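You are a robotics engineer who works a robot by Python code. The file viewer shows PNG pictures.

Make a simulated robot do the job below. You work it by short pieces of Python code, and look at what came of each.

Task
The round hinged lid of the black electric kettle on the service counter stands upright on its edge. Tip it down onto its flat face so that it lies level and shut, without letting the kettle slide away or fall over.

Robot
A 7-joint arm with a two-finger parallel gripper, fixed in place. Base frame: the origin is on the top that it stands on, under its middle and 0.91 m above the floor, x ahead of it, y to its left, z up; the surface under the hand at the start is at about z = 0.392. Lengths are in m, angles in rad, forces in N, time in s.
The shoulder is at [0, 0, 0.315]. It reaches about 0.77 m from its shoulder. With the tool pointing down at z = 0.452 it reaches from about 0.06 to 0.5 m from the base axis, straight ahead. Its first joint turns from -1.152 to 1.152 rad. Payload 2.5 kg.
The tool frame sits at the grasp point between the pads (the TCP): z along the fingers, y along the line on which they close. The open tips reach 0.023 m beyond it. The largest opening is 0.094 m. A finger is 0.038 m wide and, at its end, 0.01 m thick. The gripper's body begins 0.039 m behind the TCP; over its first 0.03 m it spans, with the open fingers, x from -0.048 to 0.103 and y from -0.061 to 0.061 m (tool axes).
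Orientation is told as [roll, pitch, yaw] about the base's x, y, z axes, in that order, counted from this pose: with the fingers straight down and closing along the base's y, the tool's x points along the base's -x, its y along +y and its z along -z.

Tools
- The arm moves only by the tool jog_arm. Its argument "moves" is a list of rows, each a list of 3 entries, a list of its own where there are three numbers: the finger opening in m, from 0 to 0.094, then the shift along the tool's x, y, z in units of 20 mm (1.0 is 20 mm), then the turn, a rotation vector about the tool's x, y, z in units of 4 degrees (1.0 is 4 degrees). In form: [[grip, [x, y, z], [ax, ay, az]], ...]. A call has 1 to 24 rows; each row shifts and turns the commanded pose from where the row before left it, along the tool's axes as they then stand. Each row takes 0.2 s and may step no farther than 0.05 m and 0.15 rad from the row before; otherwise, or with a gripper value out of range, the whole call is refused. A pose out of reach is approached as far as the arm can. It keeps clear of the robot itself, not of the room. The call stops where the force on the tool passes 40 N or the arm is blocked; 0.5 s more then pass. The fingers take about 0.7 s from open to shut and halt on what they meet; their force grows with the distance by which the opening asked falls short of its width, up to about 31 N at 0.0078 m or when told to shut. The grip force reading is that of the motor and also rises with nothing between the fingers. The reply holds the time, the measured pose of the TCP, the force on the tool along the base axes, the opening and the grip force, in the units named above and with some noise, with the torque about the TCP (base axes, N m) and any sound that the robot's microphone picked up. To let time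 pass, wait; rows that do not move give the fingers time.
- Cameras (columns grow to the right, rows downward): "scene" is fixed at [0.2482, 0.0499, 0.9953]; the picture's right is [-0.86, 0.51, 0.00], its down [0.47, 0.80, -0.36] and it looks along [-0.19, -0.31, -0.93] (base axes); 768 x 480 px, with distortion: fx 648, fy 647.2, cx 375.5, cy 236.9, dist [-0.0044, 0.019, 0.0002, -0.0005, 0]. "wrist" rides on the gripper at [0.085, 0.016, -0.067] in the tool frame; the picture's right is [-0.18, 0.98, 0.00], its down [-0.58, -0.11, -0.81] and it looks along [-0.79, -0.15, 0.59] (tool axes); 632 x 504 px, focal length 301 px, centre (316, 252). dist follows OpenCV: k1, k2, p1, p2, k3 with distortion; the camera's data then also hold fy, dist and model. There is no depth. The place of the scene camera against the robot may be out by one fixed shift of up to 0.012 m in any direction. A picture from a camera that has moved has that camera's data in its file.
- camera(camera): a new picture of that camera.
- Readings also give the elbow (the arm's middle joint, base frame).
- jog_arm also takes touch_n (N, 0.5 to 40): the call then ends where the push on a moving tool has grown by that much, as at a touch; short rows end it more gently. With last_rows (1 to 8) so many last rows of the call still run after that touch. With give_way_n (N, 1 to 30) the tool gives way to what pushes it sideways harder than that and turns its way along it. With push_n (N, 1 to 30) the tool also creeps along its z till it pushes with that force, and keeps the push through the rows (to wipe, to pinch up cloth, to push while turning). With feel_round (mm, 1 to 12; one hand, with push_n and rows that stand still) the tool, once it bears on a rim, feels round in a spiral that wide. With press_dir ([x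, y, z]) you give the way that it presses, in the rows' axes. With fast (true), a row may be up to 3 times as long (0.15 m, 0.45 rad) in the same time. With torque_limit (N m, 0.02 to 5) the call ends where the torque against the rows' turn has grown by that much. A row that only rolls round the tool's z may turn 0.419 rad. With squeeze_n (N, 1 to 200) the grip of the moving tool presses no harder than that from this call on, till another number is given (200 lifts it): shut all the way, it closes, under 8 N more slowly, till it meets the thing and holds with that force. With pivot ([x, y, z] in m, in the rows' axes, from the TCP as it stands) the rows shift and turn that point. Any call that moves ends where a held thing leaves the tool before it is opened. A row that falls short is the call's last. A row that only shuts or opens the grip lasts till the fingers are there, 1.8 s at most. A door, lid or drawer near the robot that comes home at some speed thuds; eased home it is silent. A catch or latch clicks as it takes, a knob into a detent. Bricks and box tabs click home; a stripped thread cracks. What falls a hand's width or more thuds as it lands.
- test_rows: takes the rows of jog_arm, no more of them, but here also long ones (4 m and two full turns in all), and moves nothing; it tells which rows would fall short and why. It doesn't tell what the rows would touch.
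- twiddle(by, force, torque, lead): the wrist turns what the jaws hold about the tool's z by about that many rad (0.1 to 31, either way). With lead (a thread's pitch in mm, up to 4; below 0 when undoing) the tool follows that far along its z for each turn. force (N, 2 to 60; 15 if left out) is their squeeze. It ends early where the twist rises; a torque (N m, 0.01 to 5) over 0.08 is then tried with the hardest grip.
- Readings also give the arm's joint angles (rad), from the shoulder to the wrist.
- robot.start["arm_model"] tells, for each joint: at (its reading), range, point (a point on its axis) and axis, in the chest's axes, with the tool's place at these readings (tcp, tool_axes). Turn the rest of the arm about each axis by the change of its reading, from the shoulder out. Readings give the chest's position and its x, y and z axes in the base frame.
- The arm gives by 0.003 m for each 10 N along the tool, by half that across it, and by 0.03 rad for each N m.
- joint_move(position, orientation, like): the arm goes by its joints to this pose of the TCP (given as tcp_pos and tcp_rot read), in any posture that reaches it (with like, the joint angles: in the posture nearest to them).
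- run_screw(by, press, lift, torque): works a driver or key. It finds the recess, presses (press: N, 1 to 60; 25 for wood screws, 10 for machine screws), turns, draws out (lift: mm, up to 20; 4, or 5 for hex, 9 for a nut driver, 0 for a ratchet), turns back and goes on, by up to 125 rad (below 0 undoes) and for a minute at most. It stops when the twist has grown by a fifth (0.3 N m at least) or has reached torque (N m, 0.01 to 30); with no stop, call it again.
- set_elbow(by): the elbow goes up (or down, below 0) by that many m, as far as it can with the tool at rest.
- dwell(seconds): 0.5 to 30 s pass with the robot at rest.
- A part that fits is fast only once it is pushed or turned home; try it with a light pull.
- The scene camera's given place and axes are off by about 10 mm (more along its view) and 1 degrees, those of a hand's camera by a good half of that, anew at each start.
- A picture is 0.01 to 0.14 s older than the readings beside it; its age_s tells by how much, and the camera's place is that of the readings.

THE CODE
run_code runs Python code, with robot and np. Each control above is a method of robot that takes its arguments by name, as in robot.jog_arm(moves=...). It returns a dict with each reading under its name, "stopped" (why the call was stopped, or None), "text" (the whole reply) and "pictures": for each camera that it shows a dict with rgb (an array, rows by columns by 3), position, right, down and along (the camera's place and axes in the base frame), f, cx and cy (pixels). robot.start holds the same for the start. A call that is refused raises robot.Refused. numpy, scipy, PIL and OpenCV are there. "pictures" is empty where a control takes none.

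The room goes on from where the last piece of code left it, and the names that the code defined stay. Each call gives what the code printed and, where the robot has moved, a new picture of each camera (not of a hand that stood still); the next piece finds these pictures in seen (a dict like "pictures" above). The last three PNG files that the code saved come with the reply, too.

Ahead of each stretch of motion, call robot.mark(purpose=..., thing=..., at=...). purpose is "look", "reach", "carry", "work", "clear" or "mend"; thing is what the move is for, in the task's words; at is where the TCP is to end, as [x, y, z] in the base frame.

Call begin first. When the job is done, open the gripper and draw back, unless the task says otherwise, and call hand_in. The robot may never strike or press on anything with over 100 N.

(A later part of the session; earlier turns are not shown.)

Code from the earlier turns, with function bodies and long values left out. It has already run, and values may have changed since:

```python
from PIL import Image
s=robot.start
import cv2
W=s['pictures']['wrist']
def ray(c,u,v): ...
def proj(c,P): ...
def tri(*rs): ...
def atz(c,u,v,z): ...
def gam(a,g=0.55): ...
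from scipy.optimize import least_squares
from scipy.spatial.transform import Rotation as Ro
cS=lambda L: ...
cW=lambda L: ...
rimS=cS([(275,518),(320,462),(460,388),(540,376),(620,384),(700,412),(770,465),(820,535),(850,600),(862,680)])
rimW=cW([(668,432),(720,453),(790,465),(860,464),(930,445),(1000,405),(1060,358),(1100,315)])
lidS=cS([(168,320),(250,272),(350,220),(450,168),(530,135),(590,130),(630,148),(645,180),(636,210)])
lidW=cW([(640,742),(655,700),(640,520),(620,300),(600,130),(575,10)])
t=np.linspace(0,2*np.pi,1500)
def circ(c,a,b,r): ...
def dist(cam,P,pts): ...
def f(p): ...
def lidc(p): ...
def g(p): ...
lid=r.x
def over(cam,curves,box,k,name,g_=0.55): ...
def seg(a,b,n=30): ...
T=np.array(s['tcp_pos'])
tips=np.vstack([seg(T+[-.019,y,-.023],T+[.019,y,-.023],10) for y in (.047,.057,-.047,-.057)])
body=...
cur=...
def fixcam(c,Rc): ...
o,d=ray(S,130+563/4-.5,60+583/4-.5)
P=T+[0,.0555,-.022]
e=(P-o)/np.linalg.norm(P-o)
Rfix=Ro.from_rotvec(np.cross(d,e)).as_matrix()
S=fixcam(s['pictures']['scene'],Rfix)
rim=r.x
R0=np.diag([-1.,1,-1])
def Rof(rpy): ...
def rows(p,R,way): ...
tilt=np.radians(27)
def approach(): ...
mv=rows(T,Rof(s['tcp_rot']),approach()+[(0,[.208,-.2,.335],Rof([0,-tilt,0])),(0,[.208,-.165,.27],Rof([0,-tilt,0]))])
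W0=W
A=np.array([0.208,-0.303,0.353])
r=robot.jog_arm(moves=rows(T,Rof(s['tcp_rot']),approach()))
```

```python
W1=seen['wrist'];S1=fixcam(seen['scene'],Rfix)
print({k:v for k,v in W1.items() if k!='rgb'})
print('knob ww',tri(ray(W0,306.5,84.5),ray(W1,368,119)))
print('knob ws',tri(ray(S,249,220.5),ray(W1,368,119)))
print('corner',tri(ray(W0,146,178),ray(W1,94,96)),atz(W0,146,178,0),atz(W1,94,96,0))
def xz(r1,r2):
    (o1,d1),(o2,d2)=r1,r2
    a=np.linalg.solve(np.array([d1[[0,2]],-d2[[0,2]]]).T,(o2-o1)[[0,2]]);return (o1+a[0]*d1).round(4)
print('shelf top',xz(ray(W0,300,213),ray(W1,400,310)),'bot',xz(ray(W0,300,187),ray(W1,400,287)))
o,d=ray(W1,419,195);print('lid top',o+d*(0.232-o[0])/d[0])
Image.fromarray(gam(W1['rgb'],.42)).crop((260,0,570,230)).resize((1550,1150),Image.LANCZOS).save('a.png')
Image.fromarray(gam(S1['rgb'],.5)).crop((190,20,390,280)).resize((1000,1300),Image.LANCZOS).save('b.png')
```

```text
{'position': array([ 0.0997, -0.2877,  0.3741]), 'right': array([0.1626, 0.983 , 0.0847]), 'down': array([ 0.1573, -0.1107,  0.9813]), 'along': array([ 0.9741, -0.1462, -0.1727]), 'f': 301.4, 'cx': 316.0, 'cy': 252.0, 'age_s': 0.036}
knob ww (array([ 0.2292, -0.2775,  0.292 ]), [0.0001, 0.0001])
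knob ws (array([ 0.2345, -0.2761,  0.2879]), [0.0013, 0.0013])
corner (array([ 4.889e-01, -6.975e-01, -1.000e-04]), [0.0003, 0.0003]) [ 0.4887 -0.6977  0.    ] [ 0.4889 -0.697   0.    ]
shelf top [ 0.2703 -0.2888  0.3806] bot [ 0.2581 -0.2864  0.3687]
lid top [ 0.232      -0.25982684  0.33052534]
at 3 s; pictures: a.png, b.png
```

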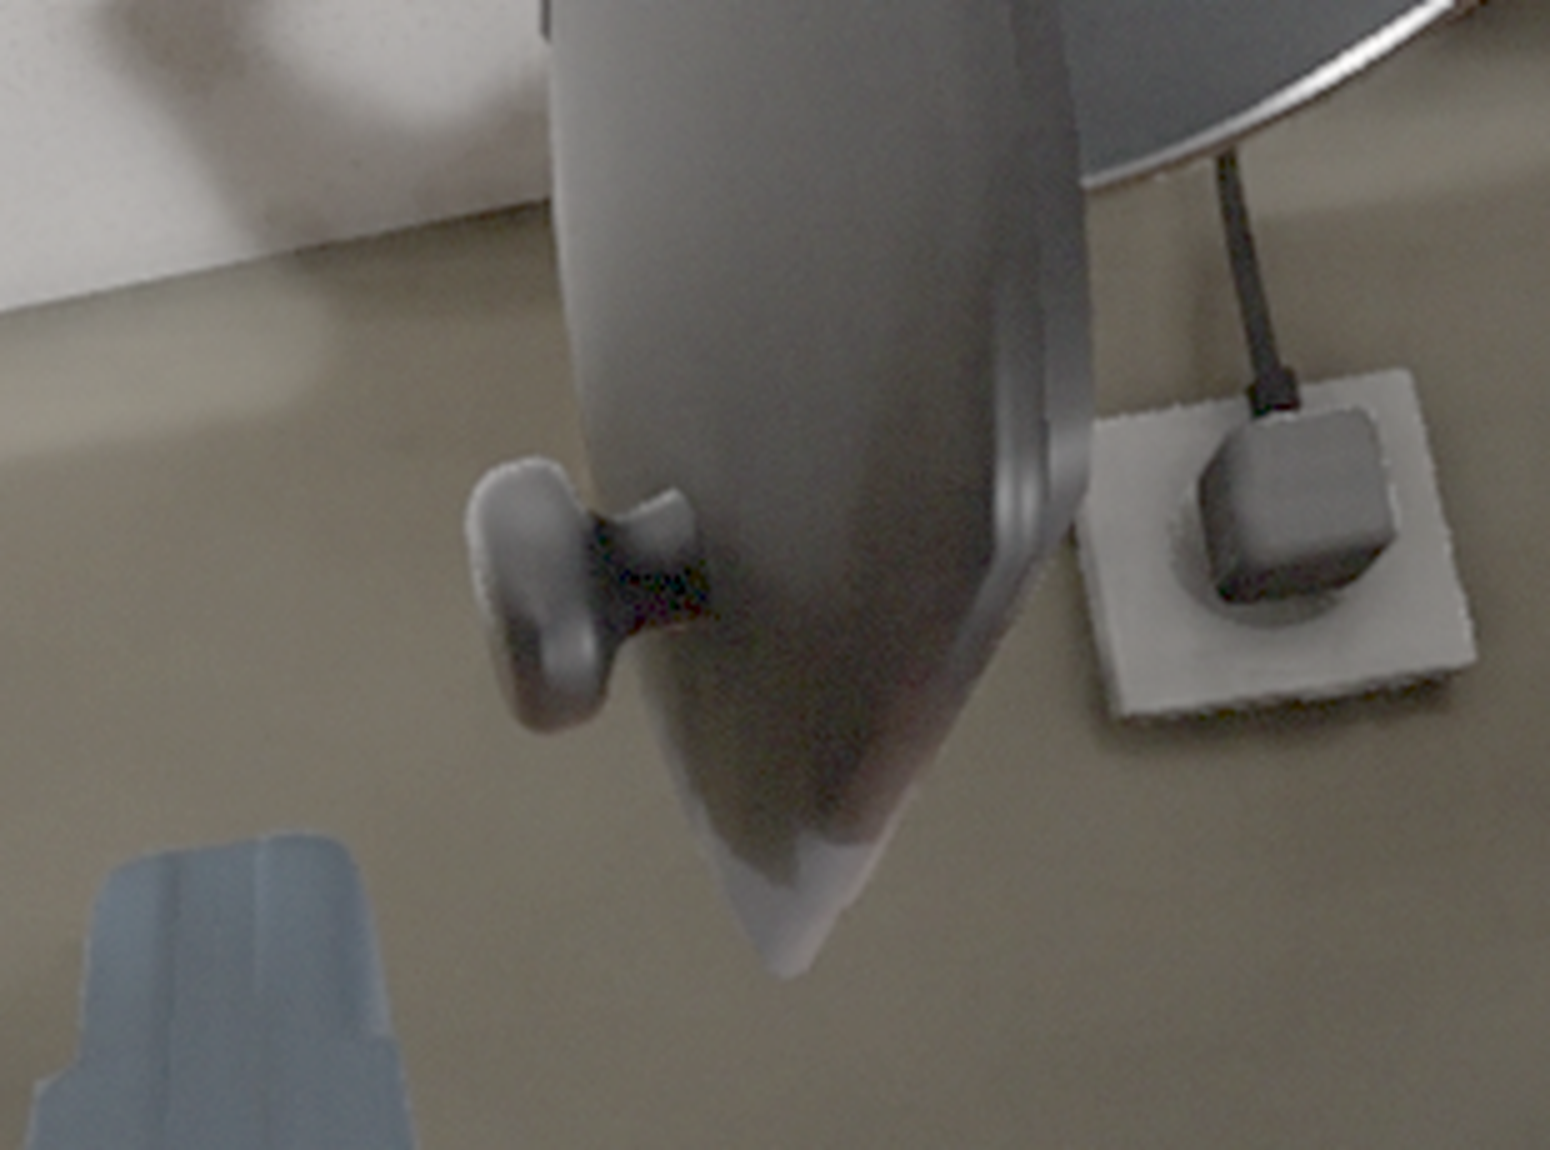

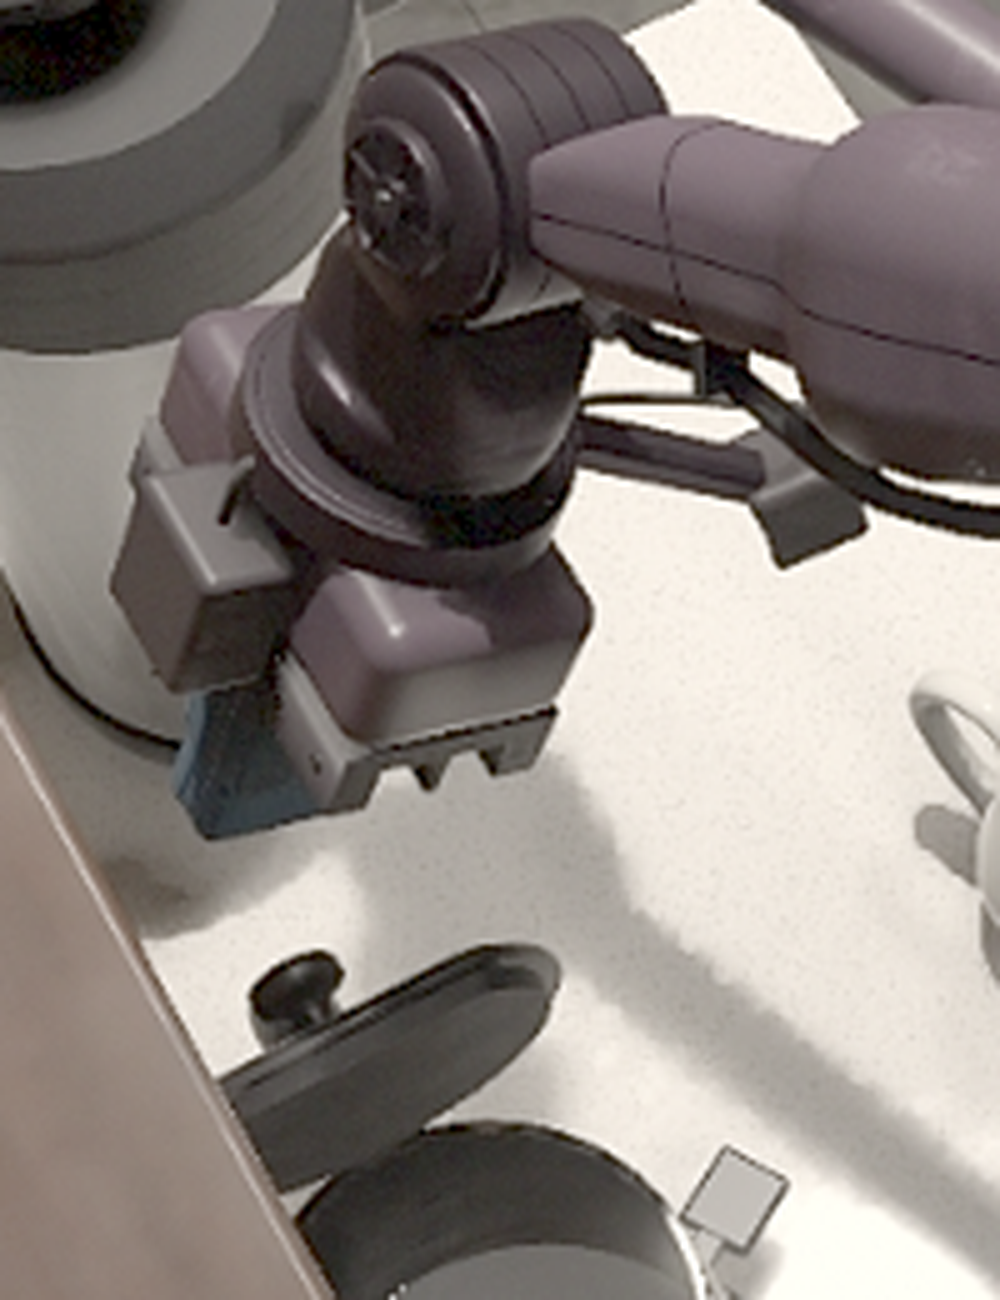

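```python
cW1=lambda L:np.array([(260+(x+.5)/5-.5,(y+.5)/5-.5) for x,y in L])
rimW1=cW1([(1090,192),(1170,170),(1260,135),(1350,88),(1430,38),(1480,3)])
lidW1=cW1([(795,977),(840,905),(900,800),(960,690),(1020,570),(1035,480),(1035,350),(1025,200),(1003,10)])
t=np.linspace(0,2*np.pi,6000)
def F(p):
    Sc=fixcam(S,Ro.from_rotvec(p[13:16]-1).as_matrix())
    P=circ(p[:3],[1,0,0],[0,1,0],p[3]);L=lidc(p[4:10]);k=p[10:13]
    return np.r_[dist(Sc,P,rimS),dist(W0,P,rimW),dist(W1,P,rimW1),dist(Sc,L,lidS)*.5,dist(W0,L,lidW)*.5,dist(W1,L,lidW1)*.5,
      (proj(Sc,k)[0]-[249,220]),proj(W0,k)[0]-[306.5,84.5],proj(W1,k)[0]-[367.5,118.7],(p[13:16]-1)*100]
q=least_squares(F,[.228,-.205,.22,.055,.229,-.255,.276,.055,.04,1.62,.229,-.2775,.292,1,1,1],diff_step=3e-4)
p=q.x;print(p.round(4));print(q.fun.round(1))
rim=p[:4];lid=p[4:10];knob=p[10:13];Rfix2=Ro.from_rotvec(p[13:16]-1).as_matrix()@Rfix
L=lidc(lid);print('top',L[L[:,2].argmax()],'bottom',L[L[:,2].argmin()])
P1=np.array(r['tcp_pos']);R1=Rof(r['tcp_rot'])
def tipc(P1,R1): return np.vstack([seg(P1+R1@[-.019,y,.023],P1+R1@[.019,y,.023],10) for y in (.01,-.01)])
cur=[(circ(rim[:3],[1,0,0],[0,1,0],rim[3])[::50],(0,255,0)),(L[::50],(255,0,0)),(tipc(P1,R1),(255,255,0))]
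over(fixcam(seen['scene'],Rfix2),cur,(190,120,400,390),4,'a.png');over(W1,cur,(260,0,570,230),4,'b.png',.42)
print('shelf top',xz(ray(W0,300,213),ray(W1,600,316)))
```

```text
[ 0.2287 -0.2041  0.213   0.0585  0.2307 -0.2506  0.2665  0.0608 -0.0178
  1.6117  0.23   -0.2774  0.2911  0.9997  1.0042  0.9966]
[ 0.1  0.6  0.5  0.5  0.3  0.3  0.2  0.8  0.4  0.2  0.2  0.3  0.6  0.2
  0.6  0.2  0.3  0.1  1.7  0.7  0.2  0.5  0.6  0.6  0.6  1.   0.9  0.4
  1.8  2.2  1.5  0.1  2.2  0.5  1.4  0.8  0.3  0.3  0.4  1.6  4.   2.7
  0.2  3.7  3.7  2.   0.5  3.9 -1.5 -2.2  0.2  0.5  0.8 -0.7 -0.   0.4
 -0.3]
top [ 0.2306523  -0.25307927  0.32726363] bottom [ 0.23074066 -0.24811089  0.20570673]
shelf top [ 0.2606 -0.2862  0.3901]
at 3 s; pictures: a.png, b.png
```

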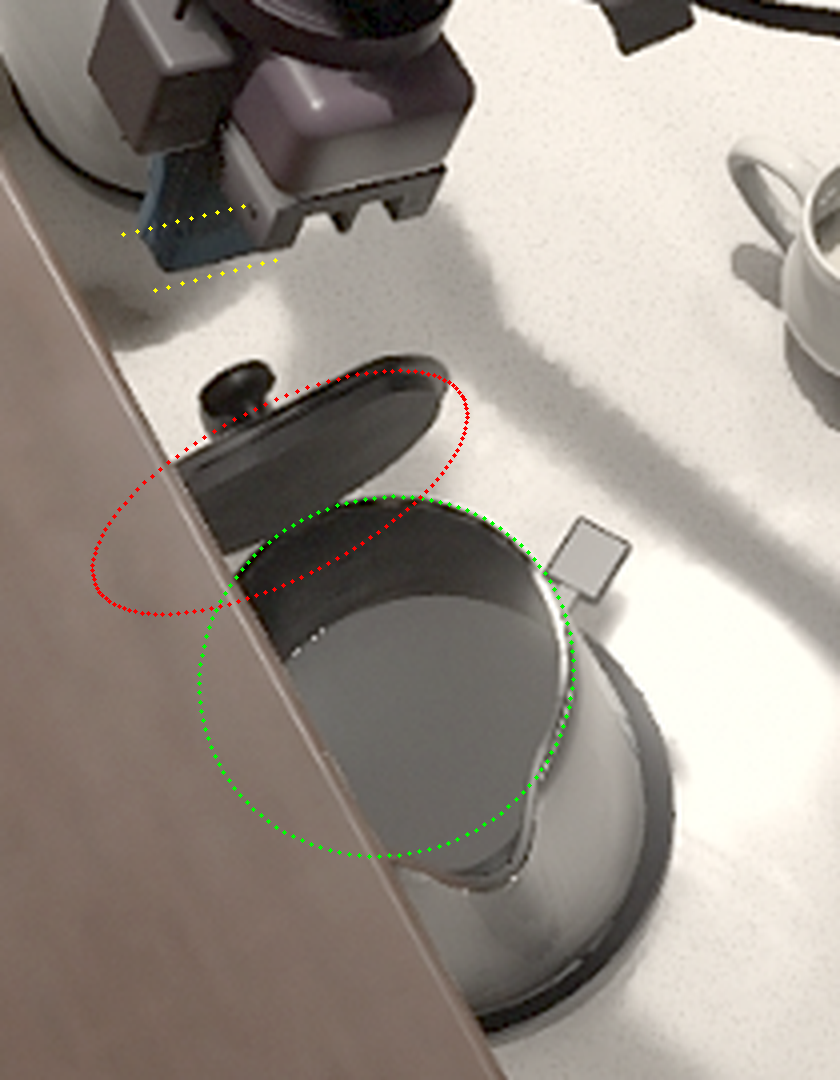

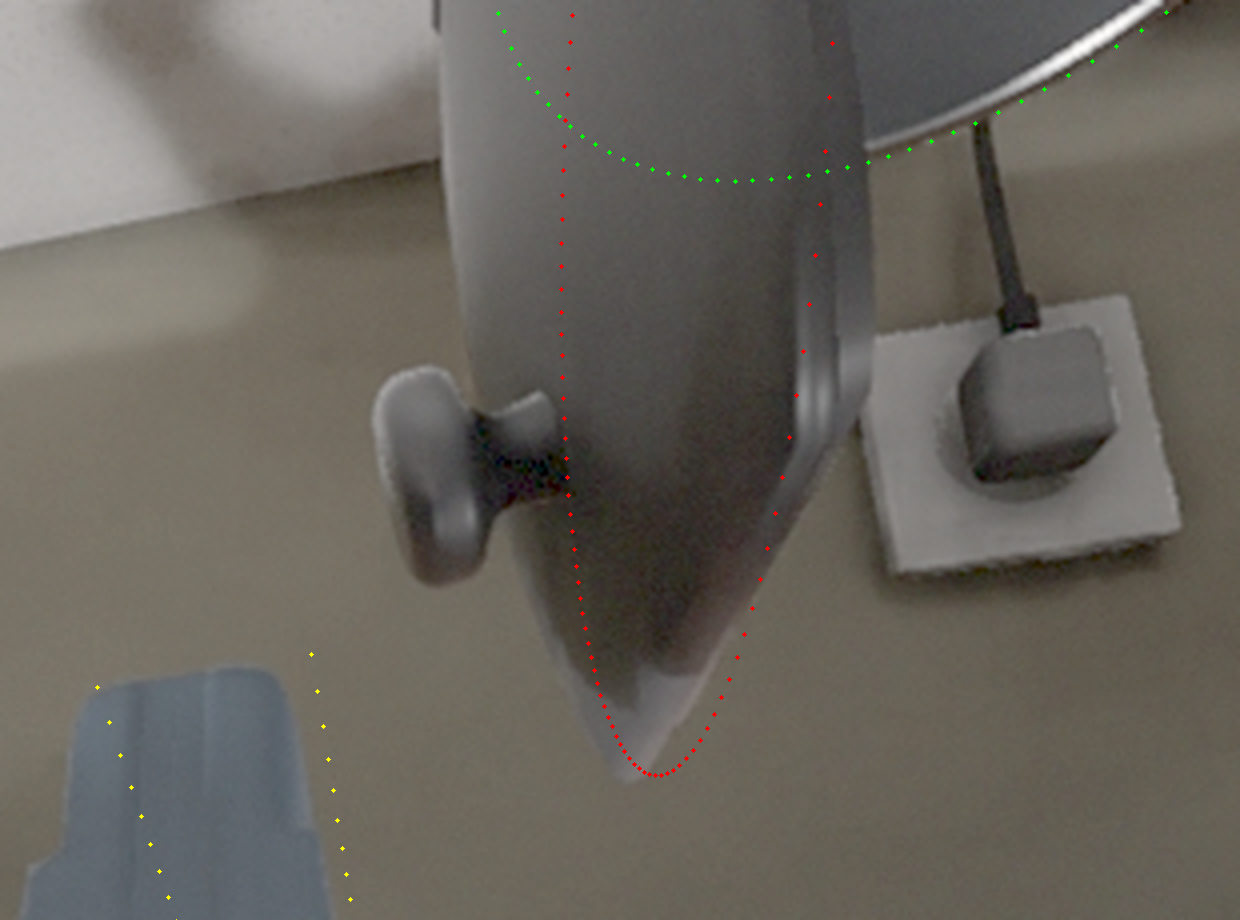

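```python
print('near corner',tri(ray(W1,*cW1([(1015,565)])[0]),ray(S,*cS([(535,140)])[0]),ray(W0,*cW([(590,125)])[0])))
print('near corner ww',tri(ray(W1,*cW1([(1015,565)])[0]),ray(W0,*cW([(590,125)])[0])))
print('far corner',tri(ray(W1,*cW1([(790,975)])[0]),ray(W0,*cW([(637,742)])[0])))
lidS=cS([(560,130),(590,131),(630,150),(645,180),(636,210)])
lidW=cW([(600,110),(575,10)])
lidW1=cW1([(1030,500),(1030,350),(1022,200),(1000,10)])
q=least_squares(F,[.228,-.205,.214,.057,.23,-.257,.272,.055,.02,1.58,.229,-.2775,.292,1,1,1],diff_step=3e-4)
p=q.x;print(p.round(4));print(q.fun.round(1))
rim=p[:4];lid=p[4:10];knob=p[10:13];Rfix2=Ro.from_rotvec(p[13:16]-1).as_matrix()@Rfix
L=lidc(lid)
cur=[(circ(rim[:3],[1,0,0],[0,1,0],rim[3])[::50],(0,255,0)),(L[::50],(255,0,0)),(tipc(P1,R1),(255,255,0))]
over(fixcam(seen['scene'],Rfix2),cur,(190,120,400,390),4,'a.png');over(W1,cur,(260,0,570,230),4,'b.png',.42);over(W0,cur,(220,0,520,170),4,'c.png',.5)
```

```text
near corner (array([ 0.191 , -0.2512,  0.3185]), [0.0011, 0.0014, 0.0023])
near corner ww (array([ 0.1888, -0.2516,  0.3205]), [0.0012, 0.0012])
far corner (array([ 0.2697, -0.253 ,  0.3179]), [0.0003, 0.0003])
[ 0.2279 -0.2044  0.2132  0.0591  0.2182 -0.2474  0.2844  0.0475  0.1554
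  1.5699  0.2295 -0.2775  0.2914  0.9988  1.0073  1.0008]
[ 0.4  0.5  0.6  0.6  0.5  0.4  0.1  0.8  0.5  0.5  0.   0.4  0.5  0.3
  0.7  0.3  0.4  0.2  1.7  0.7  0.2  0.4  0.5  0.5  0.1  0.   0.2  0.2
  0.1  0.   0.   0.2  0.2  0.2  0.2 -1.5 -1.6 -0.   0.2  0.7 -0.5 -0.1
  0.7  0.1]
at 3 s; pictures: a.png, b.png, c.png
```

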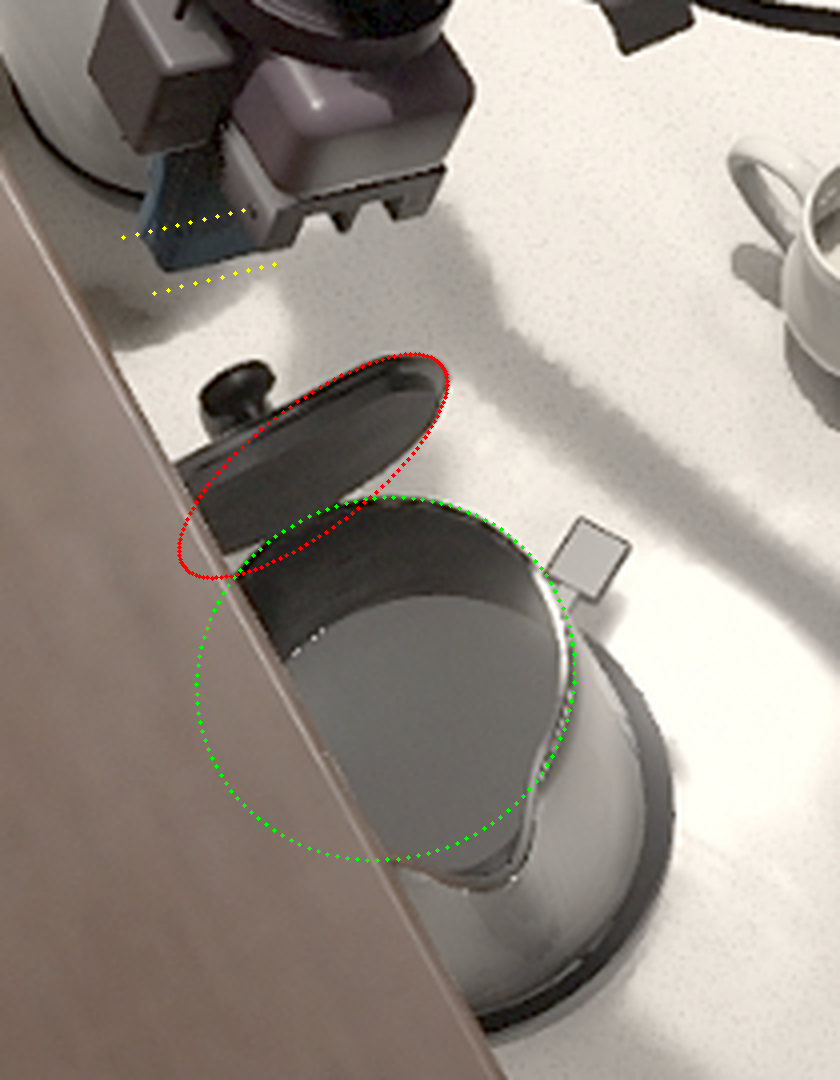

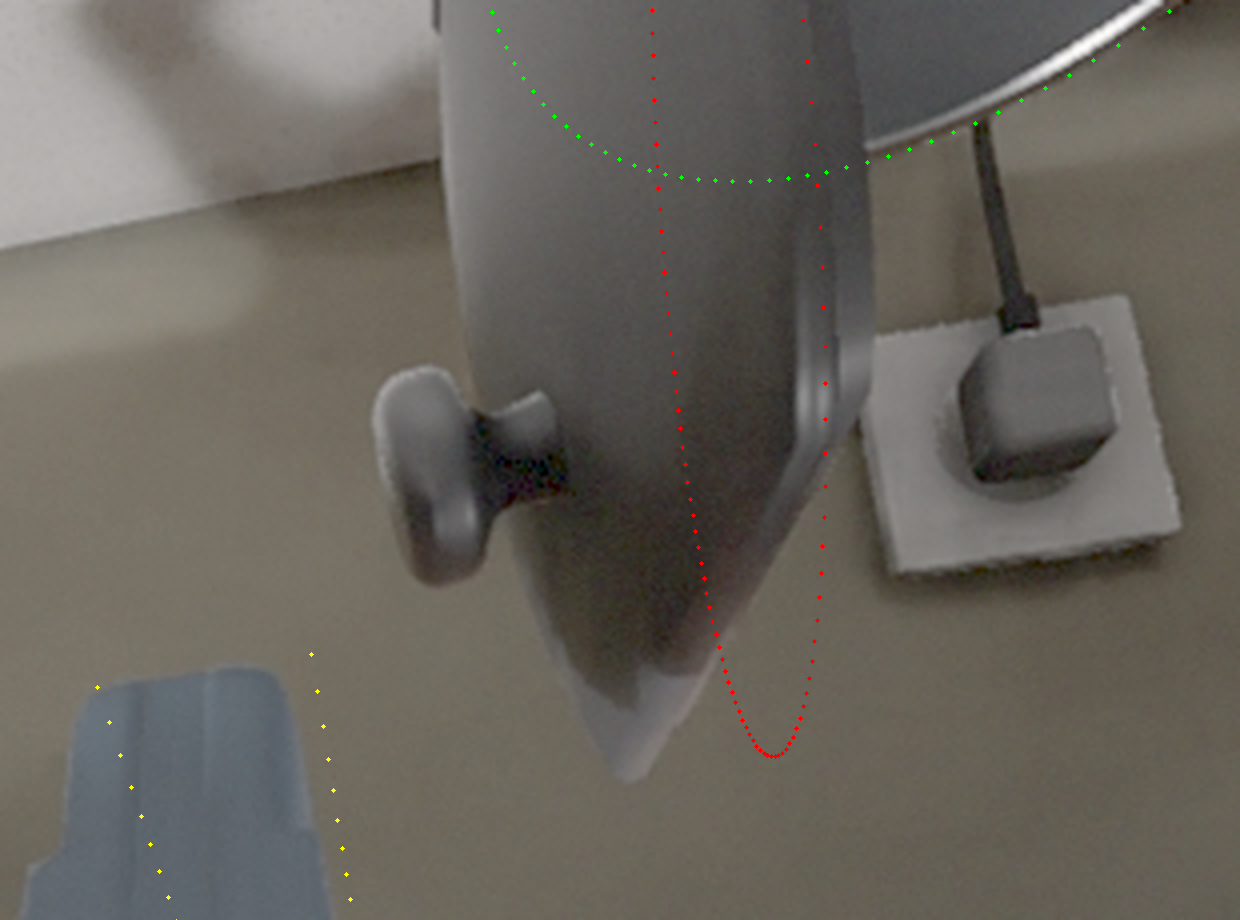

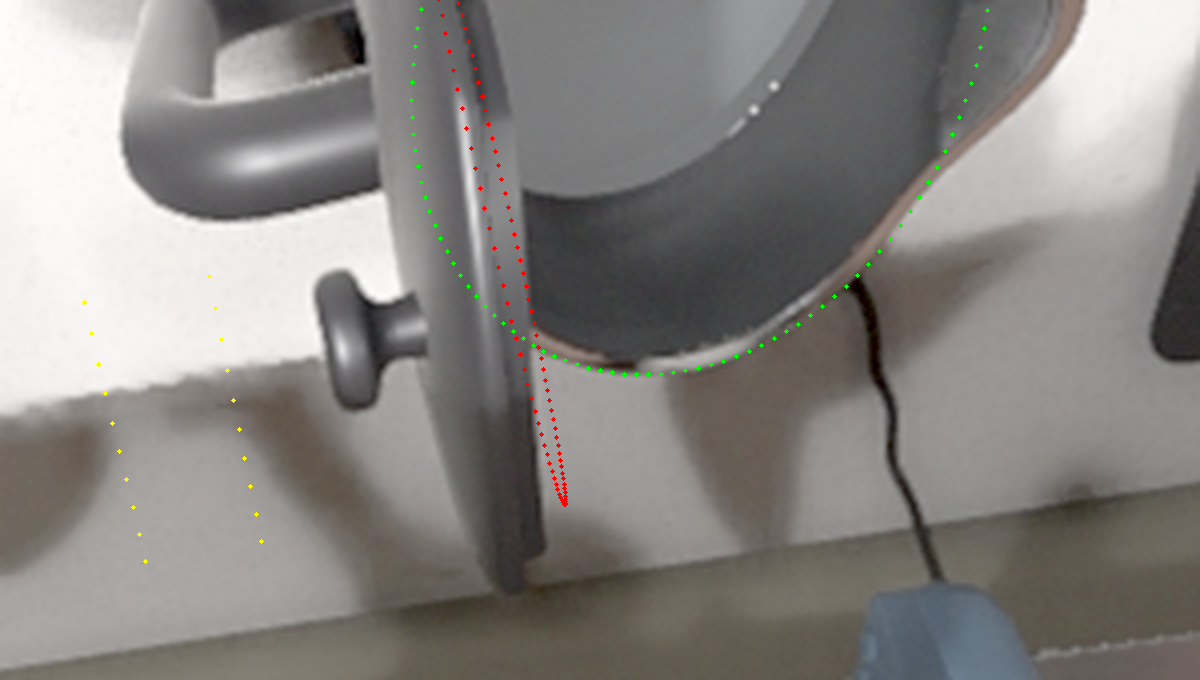

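```python
H=np.array([-0.263,0.216]);ph0=np.radians(84)
def uv(ph): return np.array([np.cos(ph),np.sin(ph)]),np.array([-np.sin(ph),np.cos(ph)])
Ktop=np.array([-0.282,0.2925]);u,v=uv(ph0);ka,kb=(Ktop-H)@u,(Ktop-H)@v;print(ka,kb)
Q=Rof([0,-tilt,0]);X=0.214
def tcp(deg):
    ph=np.radians(deg);u,v=uv(ph)
    sft=np.interp(deg,[0,84],[0.009,-0.004])
    E=H+(ka+sft)*u+kb*v
    return np.array([X,E[0]-0.0095,E[1]+0.0235])
def cloud():
    pts=[]
    for rr,h in[(0,0),(.005,0),(.010,-.001),(.0125,-.0025),(.0135,-.005),(.012,-.008)]:
        for a in np.linspace(0,6.28,40): pts.append((rr*np.cos(a),ka+rr*np.sin(a),kb+h))
    for x in np.arange(-.058,.058,.003):
        for y in np.arange(0,.104,.003):
            d=np.hypot(x,y-.06)
            if d<.058: pts.append((x,y,.002+.007*(1-(d/.058)**2)))
    pts=np.array(pts);u,v=uv(ph0)
    return np.c_[pts[:,0]+.2295,H+np.outer(pts[:,1],u)+np.outer(pts[:,2],v)]
C0=cloud()
def sim(dH,dP):
    out=[];a=0
    for deg in np.arange(90,-1,-1):
        p=tcp(deg)+dP
        while True:
            h=np.r_[0,H+dH];C=(C0-h)@Ro.from_euler('x',-a,degrees=True).as_matrix().T+h
            l=(C-p)@Q
            hit=((abs(l[:,0])<.019)&(abs(l[:,1])<np.where(l[:,2]>0,.0095,.014))&(l[:,2]<.023))|((abs(l[:,0])<.032)&(abs(l[:,1])<.061)&(l[:,2]<-.039))
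            if not hit.any() or a>100:break
            a+=.25
        if deg%10==0: out.append(84-a)
    return out
for dH,dP in[((0,0),(0,0,0)),((.005,0),(0,0,0)),((-.005,0),(0,0,0)),((0,.006),(0,0,0)),((0,-.006),(0,0,0)),((0,0),(-.005,.003,.004)),((0,0),(.005,-.003,-.004))]:
    print(dH,dP,sim(np.array(dH),np.array(dP)))
print([tcp(d).round(4) for d in(89,84,45,20,0)])
print(robot.test_rows(moves=rows(P1,R1,[(0,tcp(d),Q) for d in range(89,-8,-6)]))['text'])
```

```text
0.07409488419358748 0.026892343451972642
(0, 0) (0, 0, 0) [84, 80.25, 70.75, 61.0, 51.0, 41.25, 31.5, 21.75, 11.75, 1.0]
(0.005, 0) (0, 0, 0) [84, 80.25, 70.5, 60.75, 50.0, 40.0, 29.5, 18.5, 8.0, -2.75]
(-0.005, 0) (0, 0, 0) [84, 80.25, 71.0, 61.75, 52.5, 43.5, 34.75, 25.5, 15.75, 4.75]
(0, 0.006) (0, 0, 0) [84, 80.0, 69.75, 59.0, 48.5, 38.5, 28.5, 19.0, 8.25, -3.5]
(0, -0.006) (0, 0, 0) [84, 80.5, 71.75, 62.5, 53.25, 44.25, 34.25, 24.75, 15.0, 4.75]
(0, 0) (-0.005, 0.003, 0.004) [84, 79.5, 71.0, 62.75, 55.75, 47.25, 37.75, 27.75, 17.25, 6.25]
(0, 0) (0.005, -0.003, -0.004) [84, 82.0, 71.75, 61.0, 50.25, 39.0, 28.0, 17.25, 6.75, -4.0]
[array([ 0.214 , -0.2982,  0.3101]), array([ 0.214 , -0.2919,  0.312 ]), array([ 0.214 , -0.2377,  0.3123]), array([ 0.214 , -0.2065,  0.2921]), array([ 0.214 , -0.1894,  0.2664])]
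every row is in reach
at 3 s; pictures: scene, wrist
```

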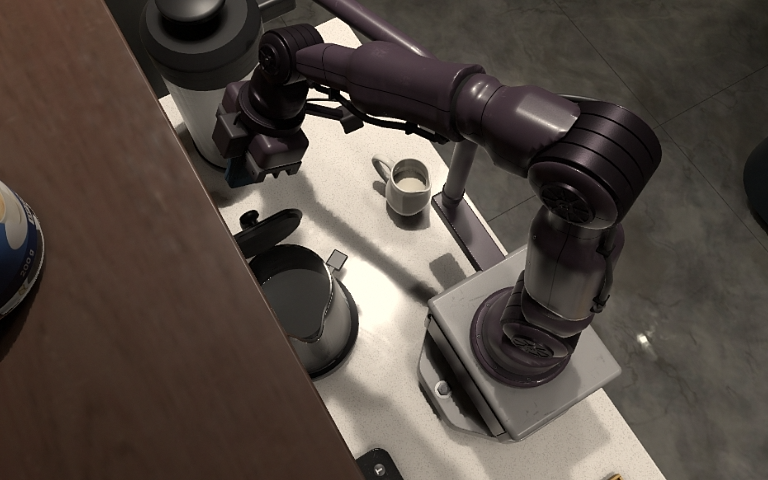

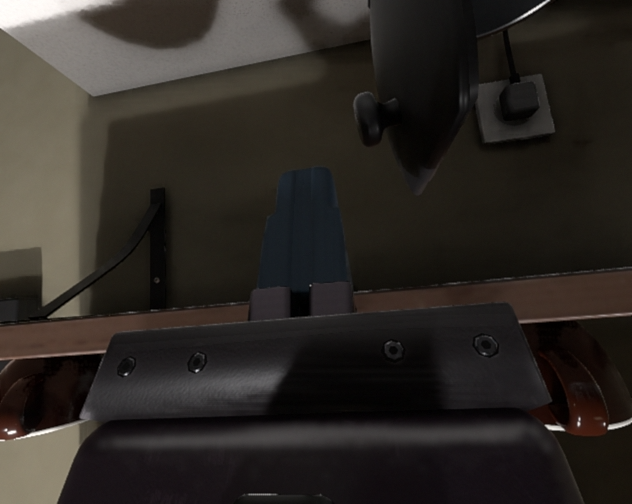

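```python
B=tcp(89)+[0,-0.001,0]
robot.mark(purpose="reach",thing="kettle lid",at=B.tolist())
way=[(0,A+(B-A)*np.array([u,u**3,u]),Q) for u in(.15,.42,.72,.92,1)]
r=robot.jog_arm(moves=rows(A,Q,way));print(r['text'])
if r['stopped'] is None and np.linalg.norm(r['contact_force'])<3:
    robot.mark(purpose="work",thing="kettle lid",at=tcp(25).tolist())
    r=robot.jog_arm(moves=rows(B,Q,[(0,tcp(d),Q) for d in np.linspace(86,25,20)]),touch_n=4)
    print(r['text'])
```

```text
clock: 4.1
tcp_pos: [0.215, -0.2994, 0.3098]
tcp_rot: [0.0, -0.474, 0.004]
contact_force: [-0.5, -0.4, -0.6]
moment: [0.01, -0.01, 0.01]
width: 0.0001
finger_force: 24.1
joint angles: [0.984, 0.133, -0.173, 2.042, 0.614, 0.864, -1.538]
elbow: [0.034, -0.0602, 0.6092]
joints allow a turn about the tool's z of: [4.538, -1.396]
chest position: [0.0002, 0.0007, 0.3157]
chest axes: [[1.0, 0.0, 0.0], [0.0, 1.0, 0.0], [0.0, 0.0, 1.0]]
clock: 8.5
tcp_pos: [0.2122, -0.2138, 0.2972]
tcp_rot: [-0.002, -0.474, 0.002]
contact_force: [-0.5, 0.0, -0.5]
moment: [-0.01, -0.03, -0.02]
width: 0.0001
finger_force: 24.5
joint angles: [0.892, -0.089, -0.112, 2.335, 0.606, 0.721, -1.433]
elbow: [-0.0014, -0.0018, 0.6156]
joints allow a turn about the tool's z of: [4.363, -1.571]
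chest position: [0.0002, 0.0007, 0.3157]
chest axes: [[1.0, 0.0, 0.0], [0.0, 1.0, 0.0], [0.0, 0.0, 1.0]]
heard: click
at 9 s; pictures: scene, wrist
```

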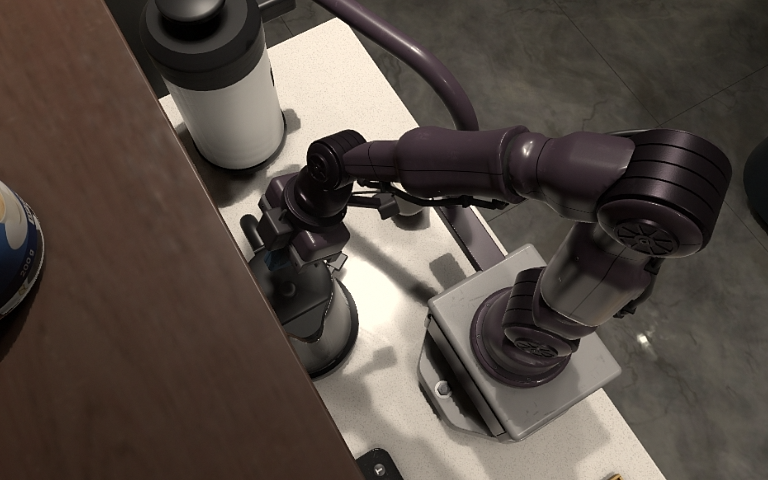

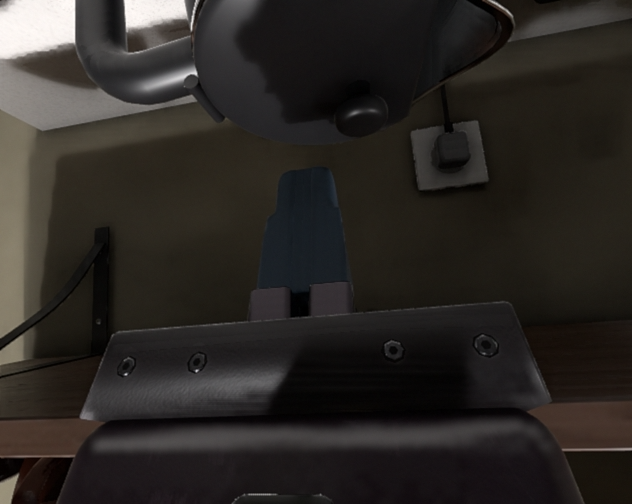

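```python
W2=seen['wrist'];S2=fixcam(seen['scene'],Rfix2)
Image.fromarray(gam(W2['rgb'],.45)).crop((160,0,530,180)).resize((1480,720),Image.LANCZOS).save('a.png')
Image.fromarray(gam(S2['rgb'],.45)).crop((210,190,380,390)).resize((1190,1400),Image.LANCZOS).save('b.png')
over(W2,[(circ(rim[:3],[1,0,0],[0,1,0],rim[3])[::50],(0,255,0))],(160,0,530,180),4,'c.png',.45)
print('knob',tri(ray(W2,361,115),ray(S2,288,290)))
for n,pp in[('knob',(361,115)),('hinge',(207,101))]:
    o,d=ray(W2,*pp);print(n,o+d*(.2295-o[0])/d[0])
```

```text
knob (array([ 0.2274, -0.1917,  0.2392]), [0.0009, 0.0009])
knob [ 0.2295     -0.19073557  0.23743979]
hinge [ 0.2295     -0.26418241  0.21559029]
at 9 s; pictures: a.png, b.png, c.png
```

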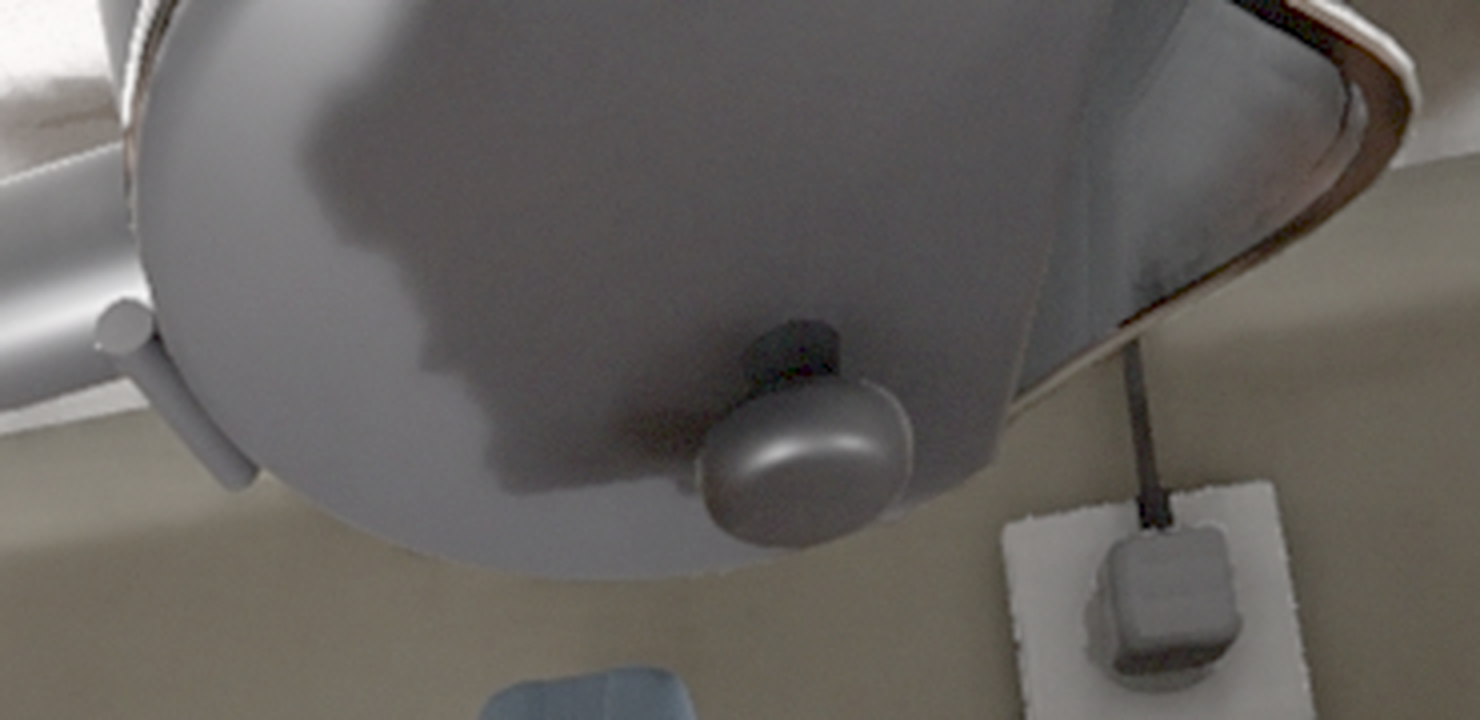

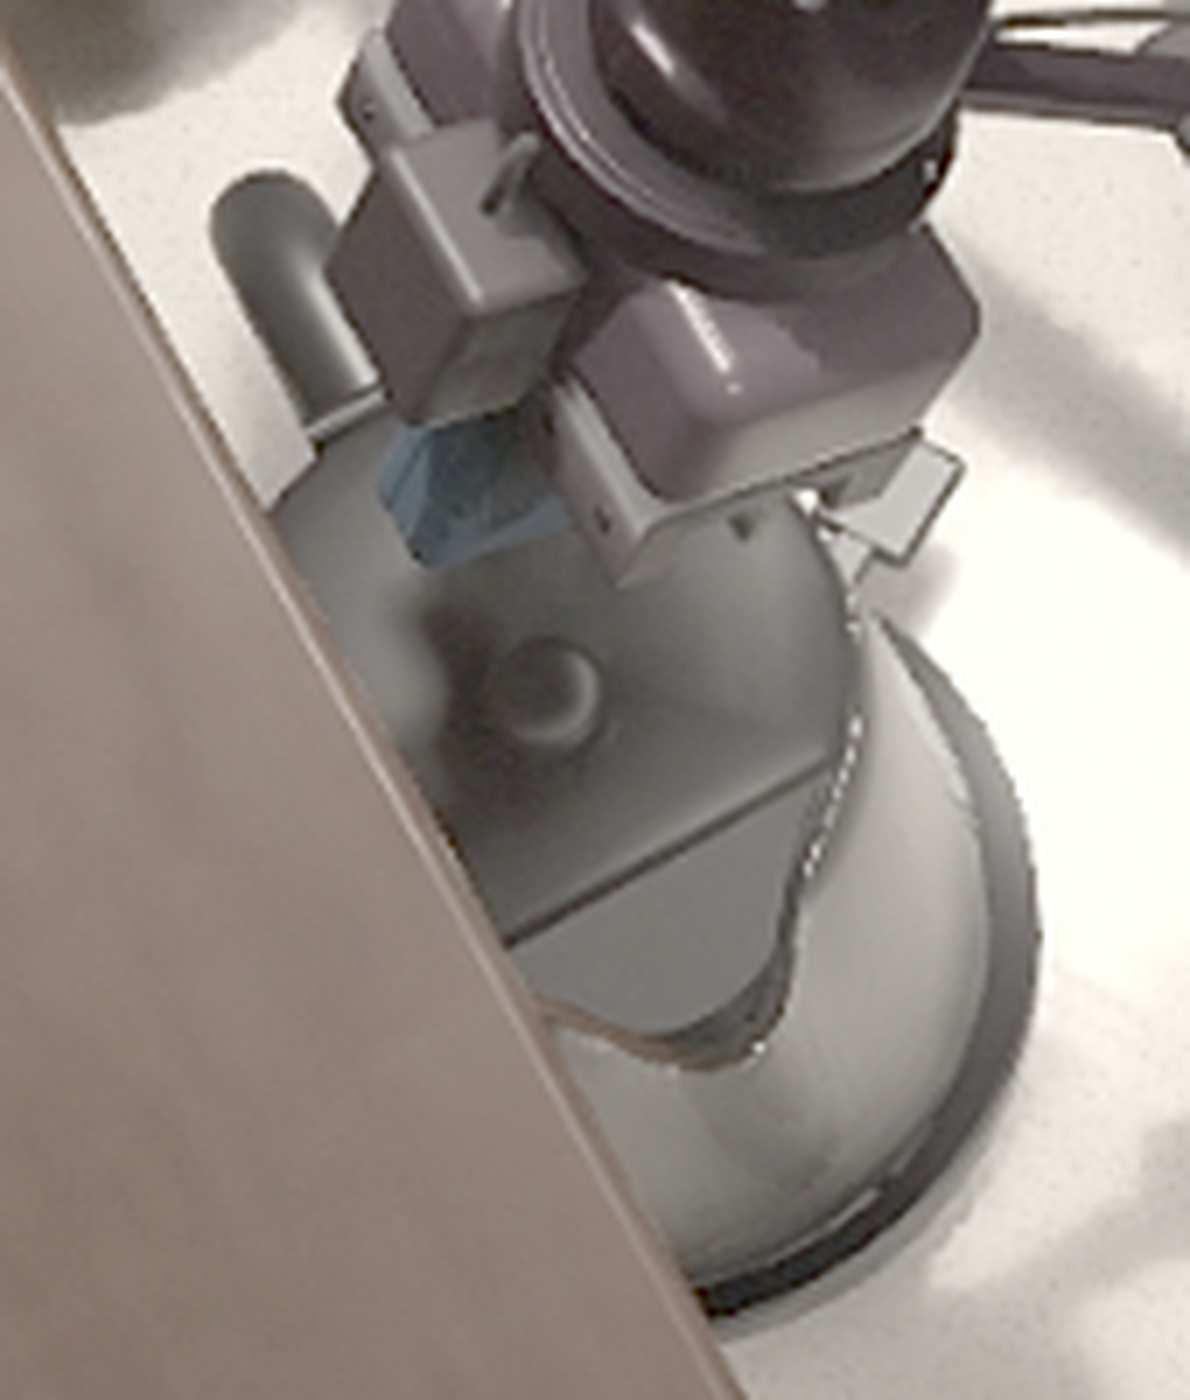

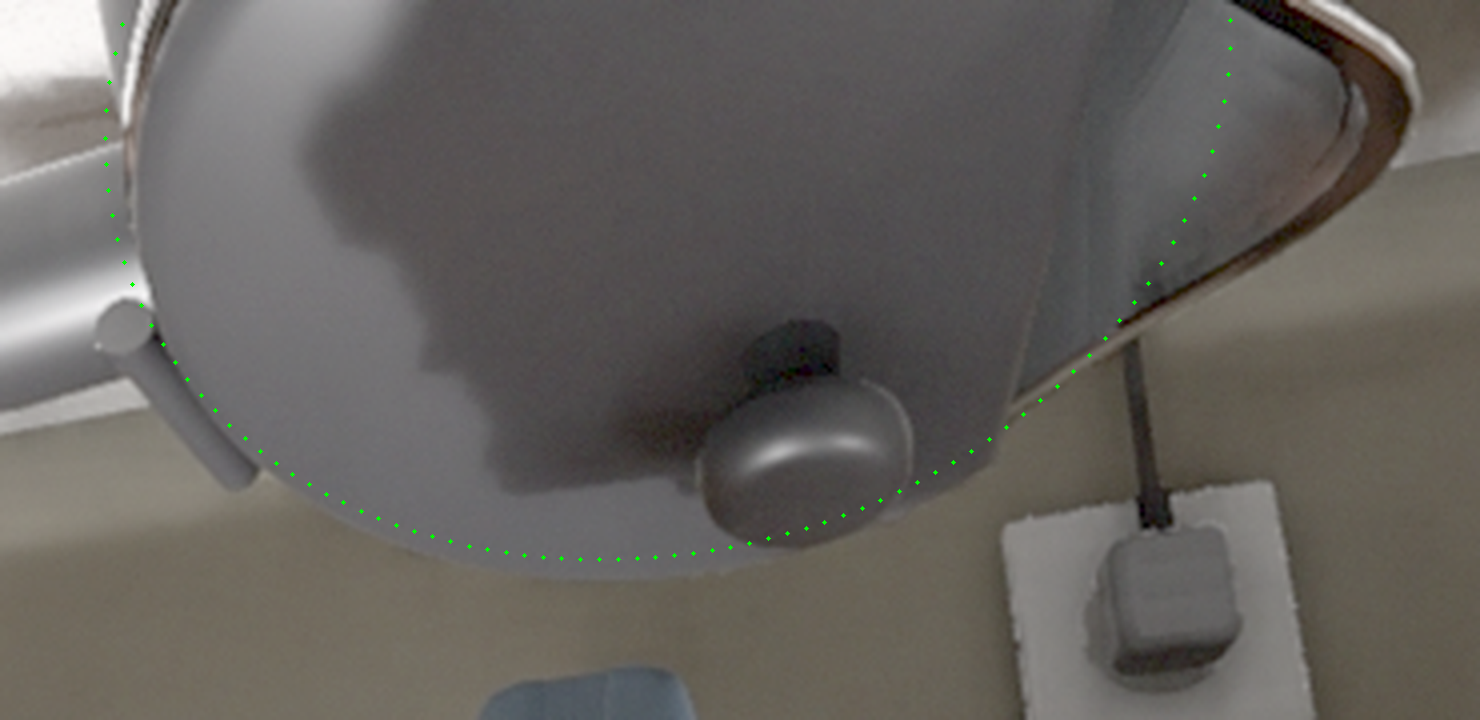

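```python
o,d=ray(W2,407,115);print('front corner',o+d*(.2697-o[0])/d[0])
Pn=tcp(25);E=np.array([0.195,-0.225,0.40])
robot.mark(purpose="clear",thing="kettle lid",at=E.tolist())
way=[(0.094,Pn+(E-Pn)*(u*u*(3-2*u)),Q) for u in np.linspace(0,1,8)[1:]]
r=robot.jog_arm(moves=rows(Pn,Q,way));print(r['text'])
c=robot.camera(camera='scene')['pictures']['scene']
Image.fromarray(gam(c['rgb'],.45)).crop((210,190,380,390)).resize((1190,1400),Image.LANCZOS).save('b.png')
```

```text
front corner [ 0.2697     -0.16295018  0.21660012]
clock: 10.2
tcp_pos: [0.1943, -0.2256, 0.3998]
tcp_rot: [-0.002, -0.472, 0.006]
contact_force: [0.1, -0.6, -0.6]
moment: [0.04, 0.0, 0.02]
width: 0.0937
finger_force: 0.0
joint angles: [0.925, -0.232, -0.143, 2.098, 0.433, 1.077, -1.243]
elbow: [-0.027, 0.0316, 0.615]
joints allow a turn about the tool's z of: [4.189, -3.142]
chest position: [0.0002, 0.0007, 0.3157]
chest axes: [[1.0, 0.0, 0.0], [0.0, 1.0, 0.0], [0.0, 0.0, 1.0]]
at 10 s; pictures: scene, wrist, b.png
```

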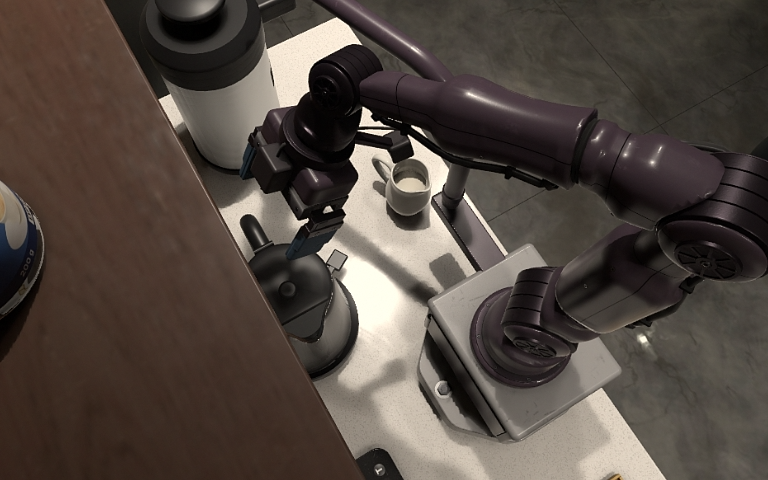

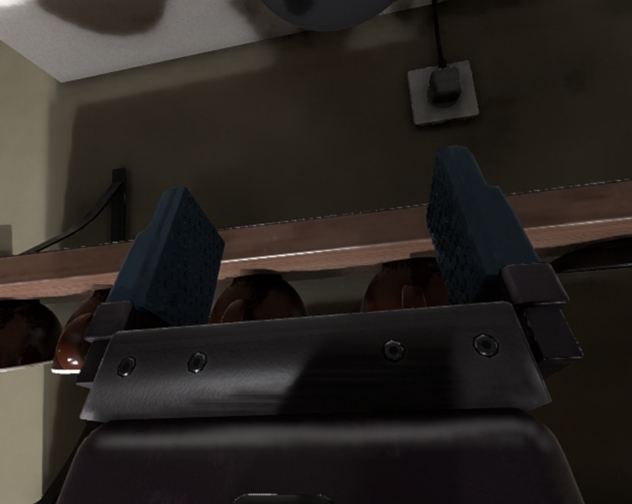

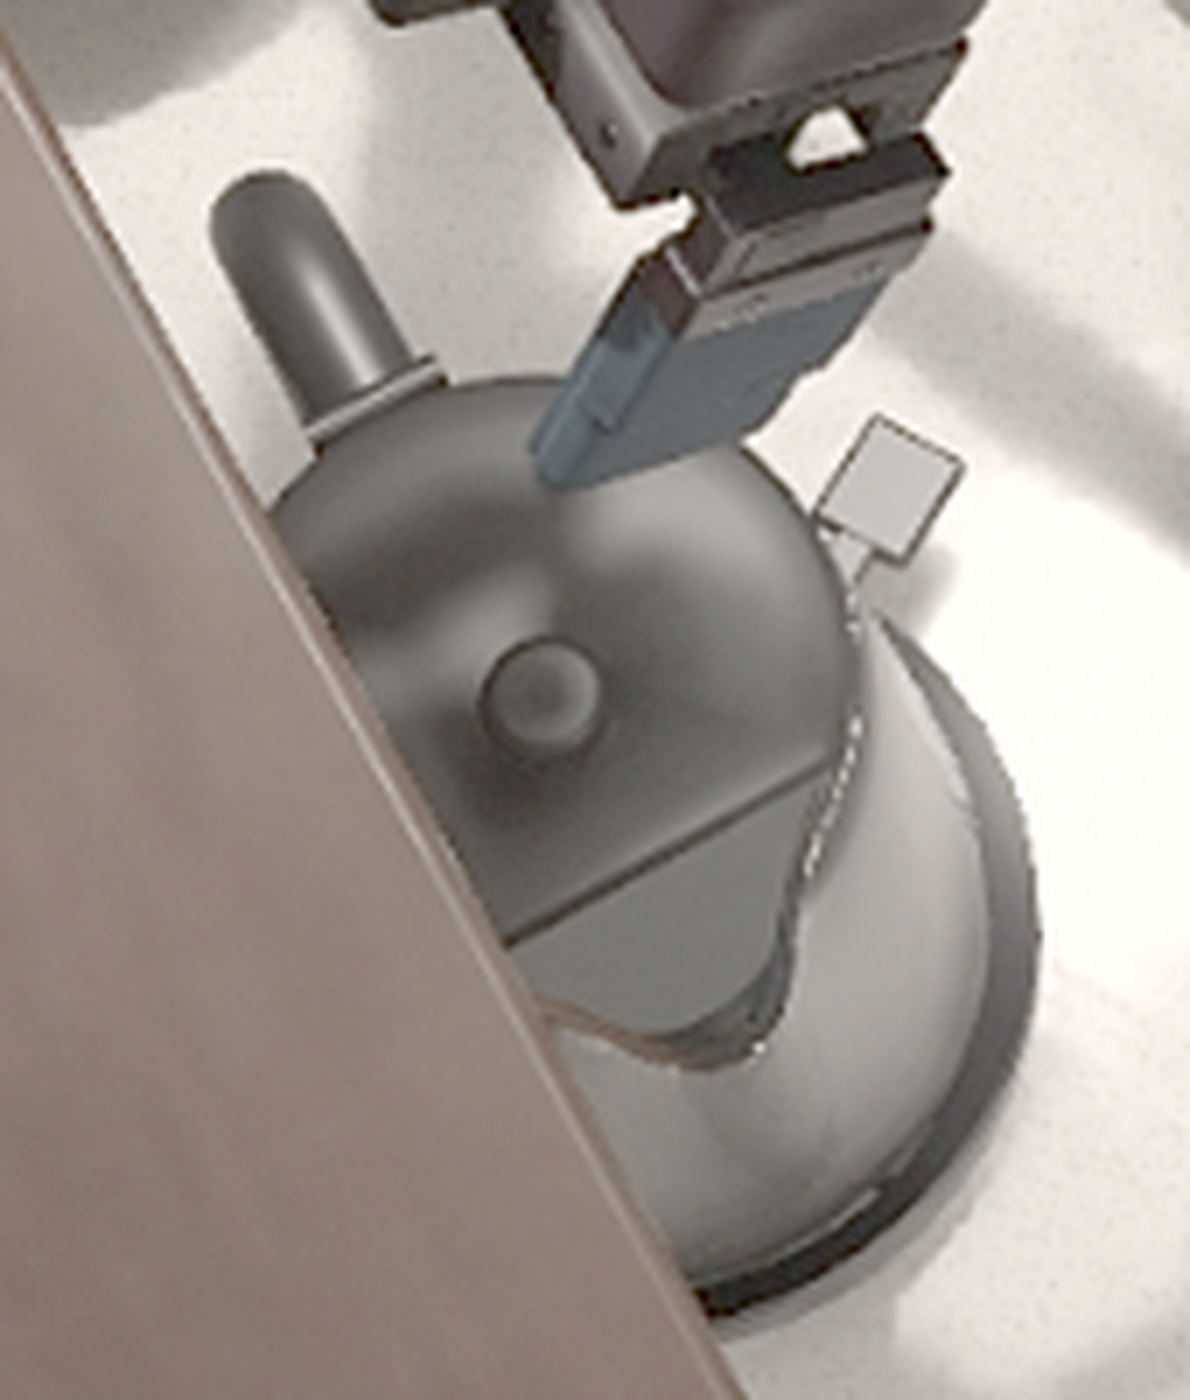

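Request:
hand_in()

```text
Handed in.
```

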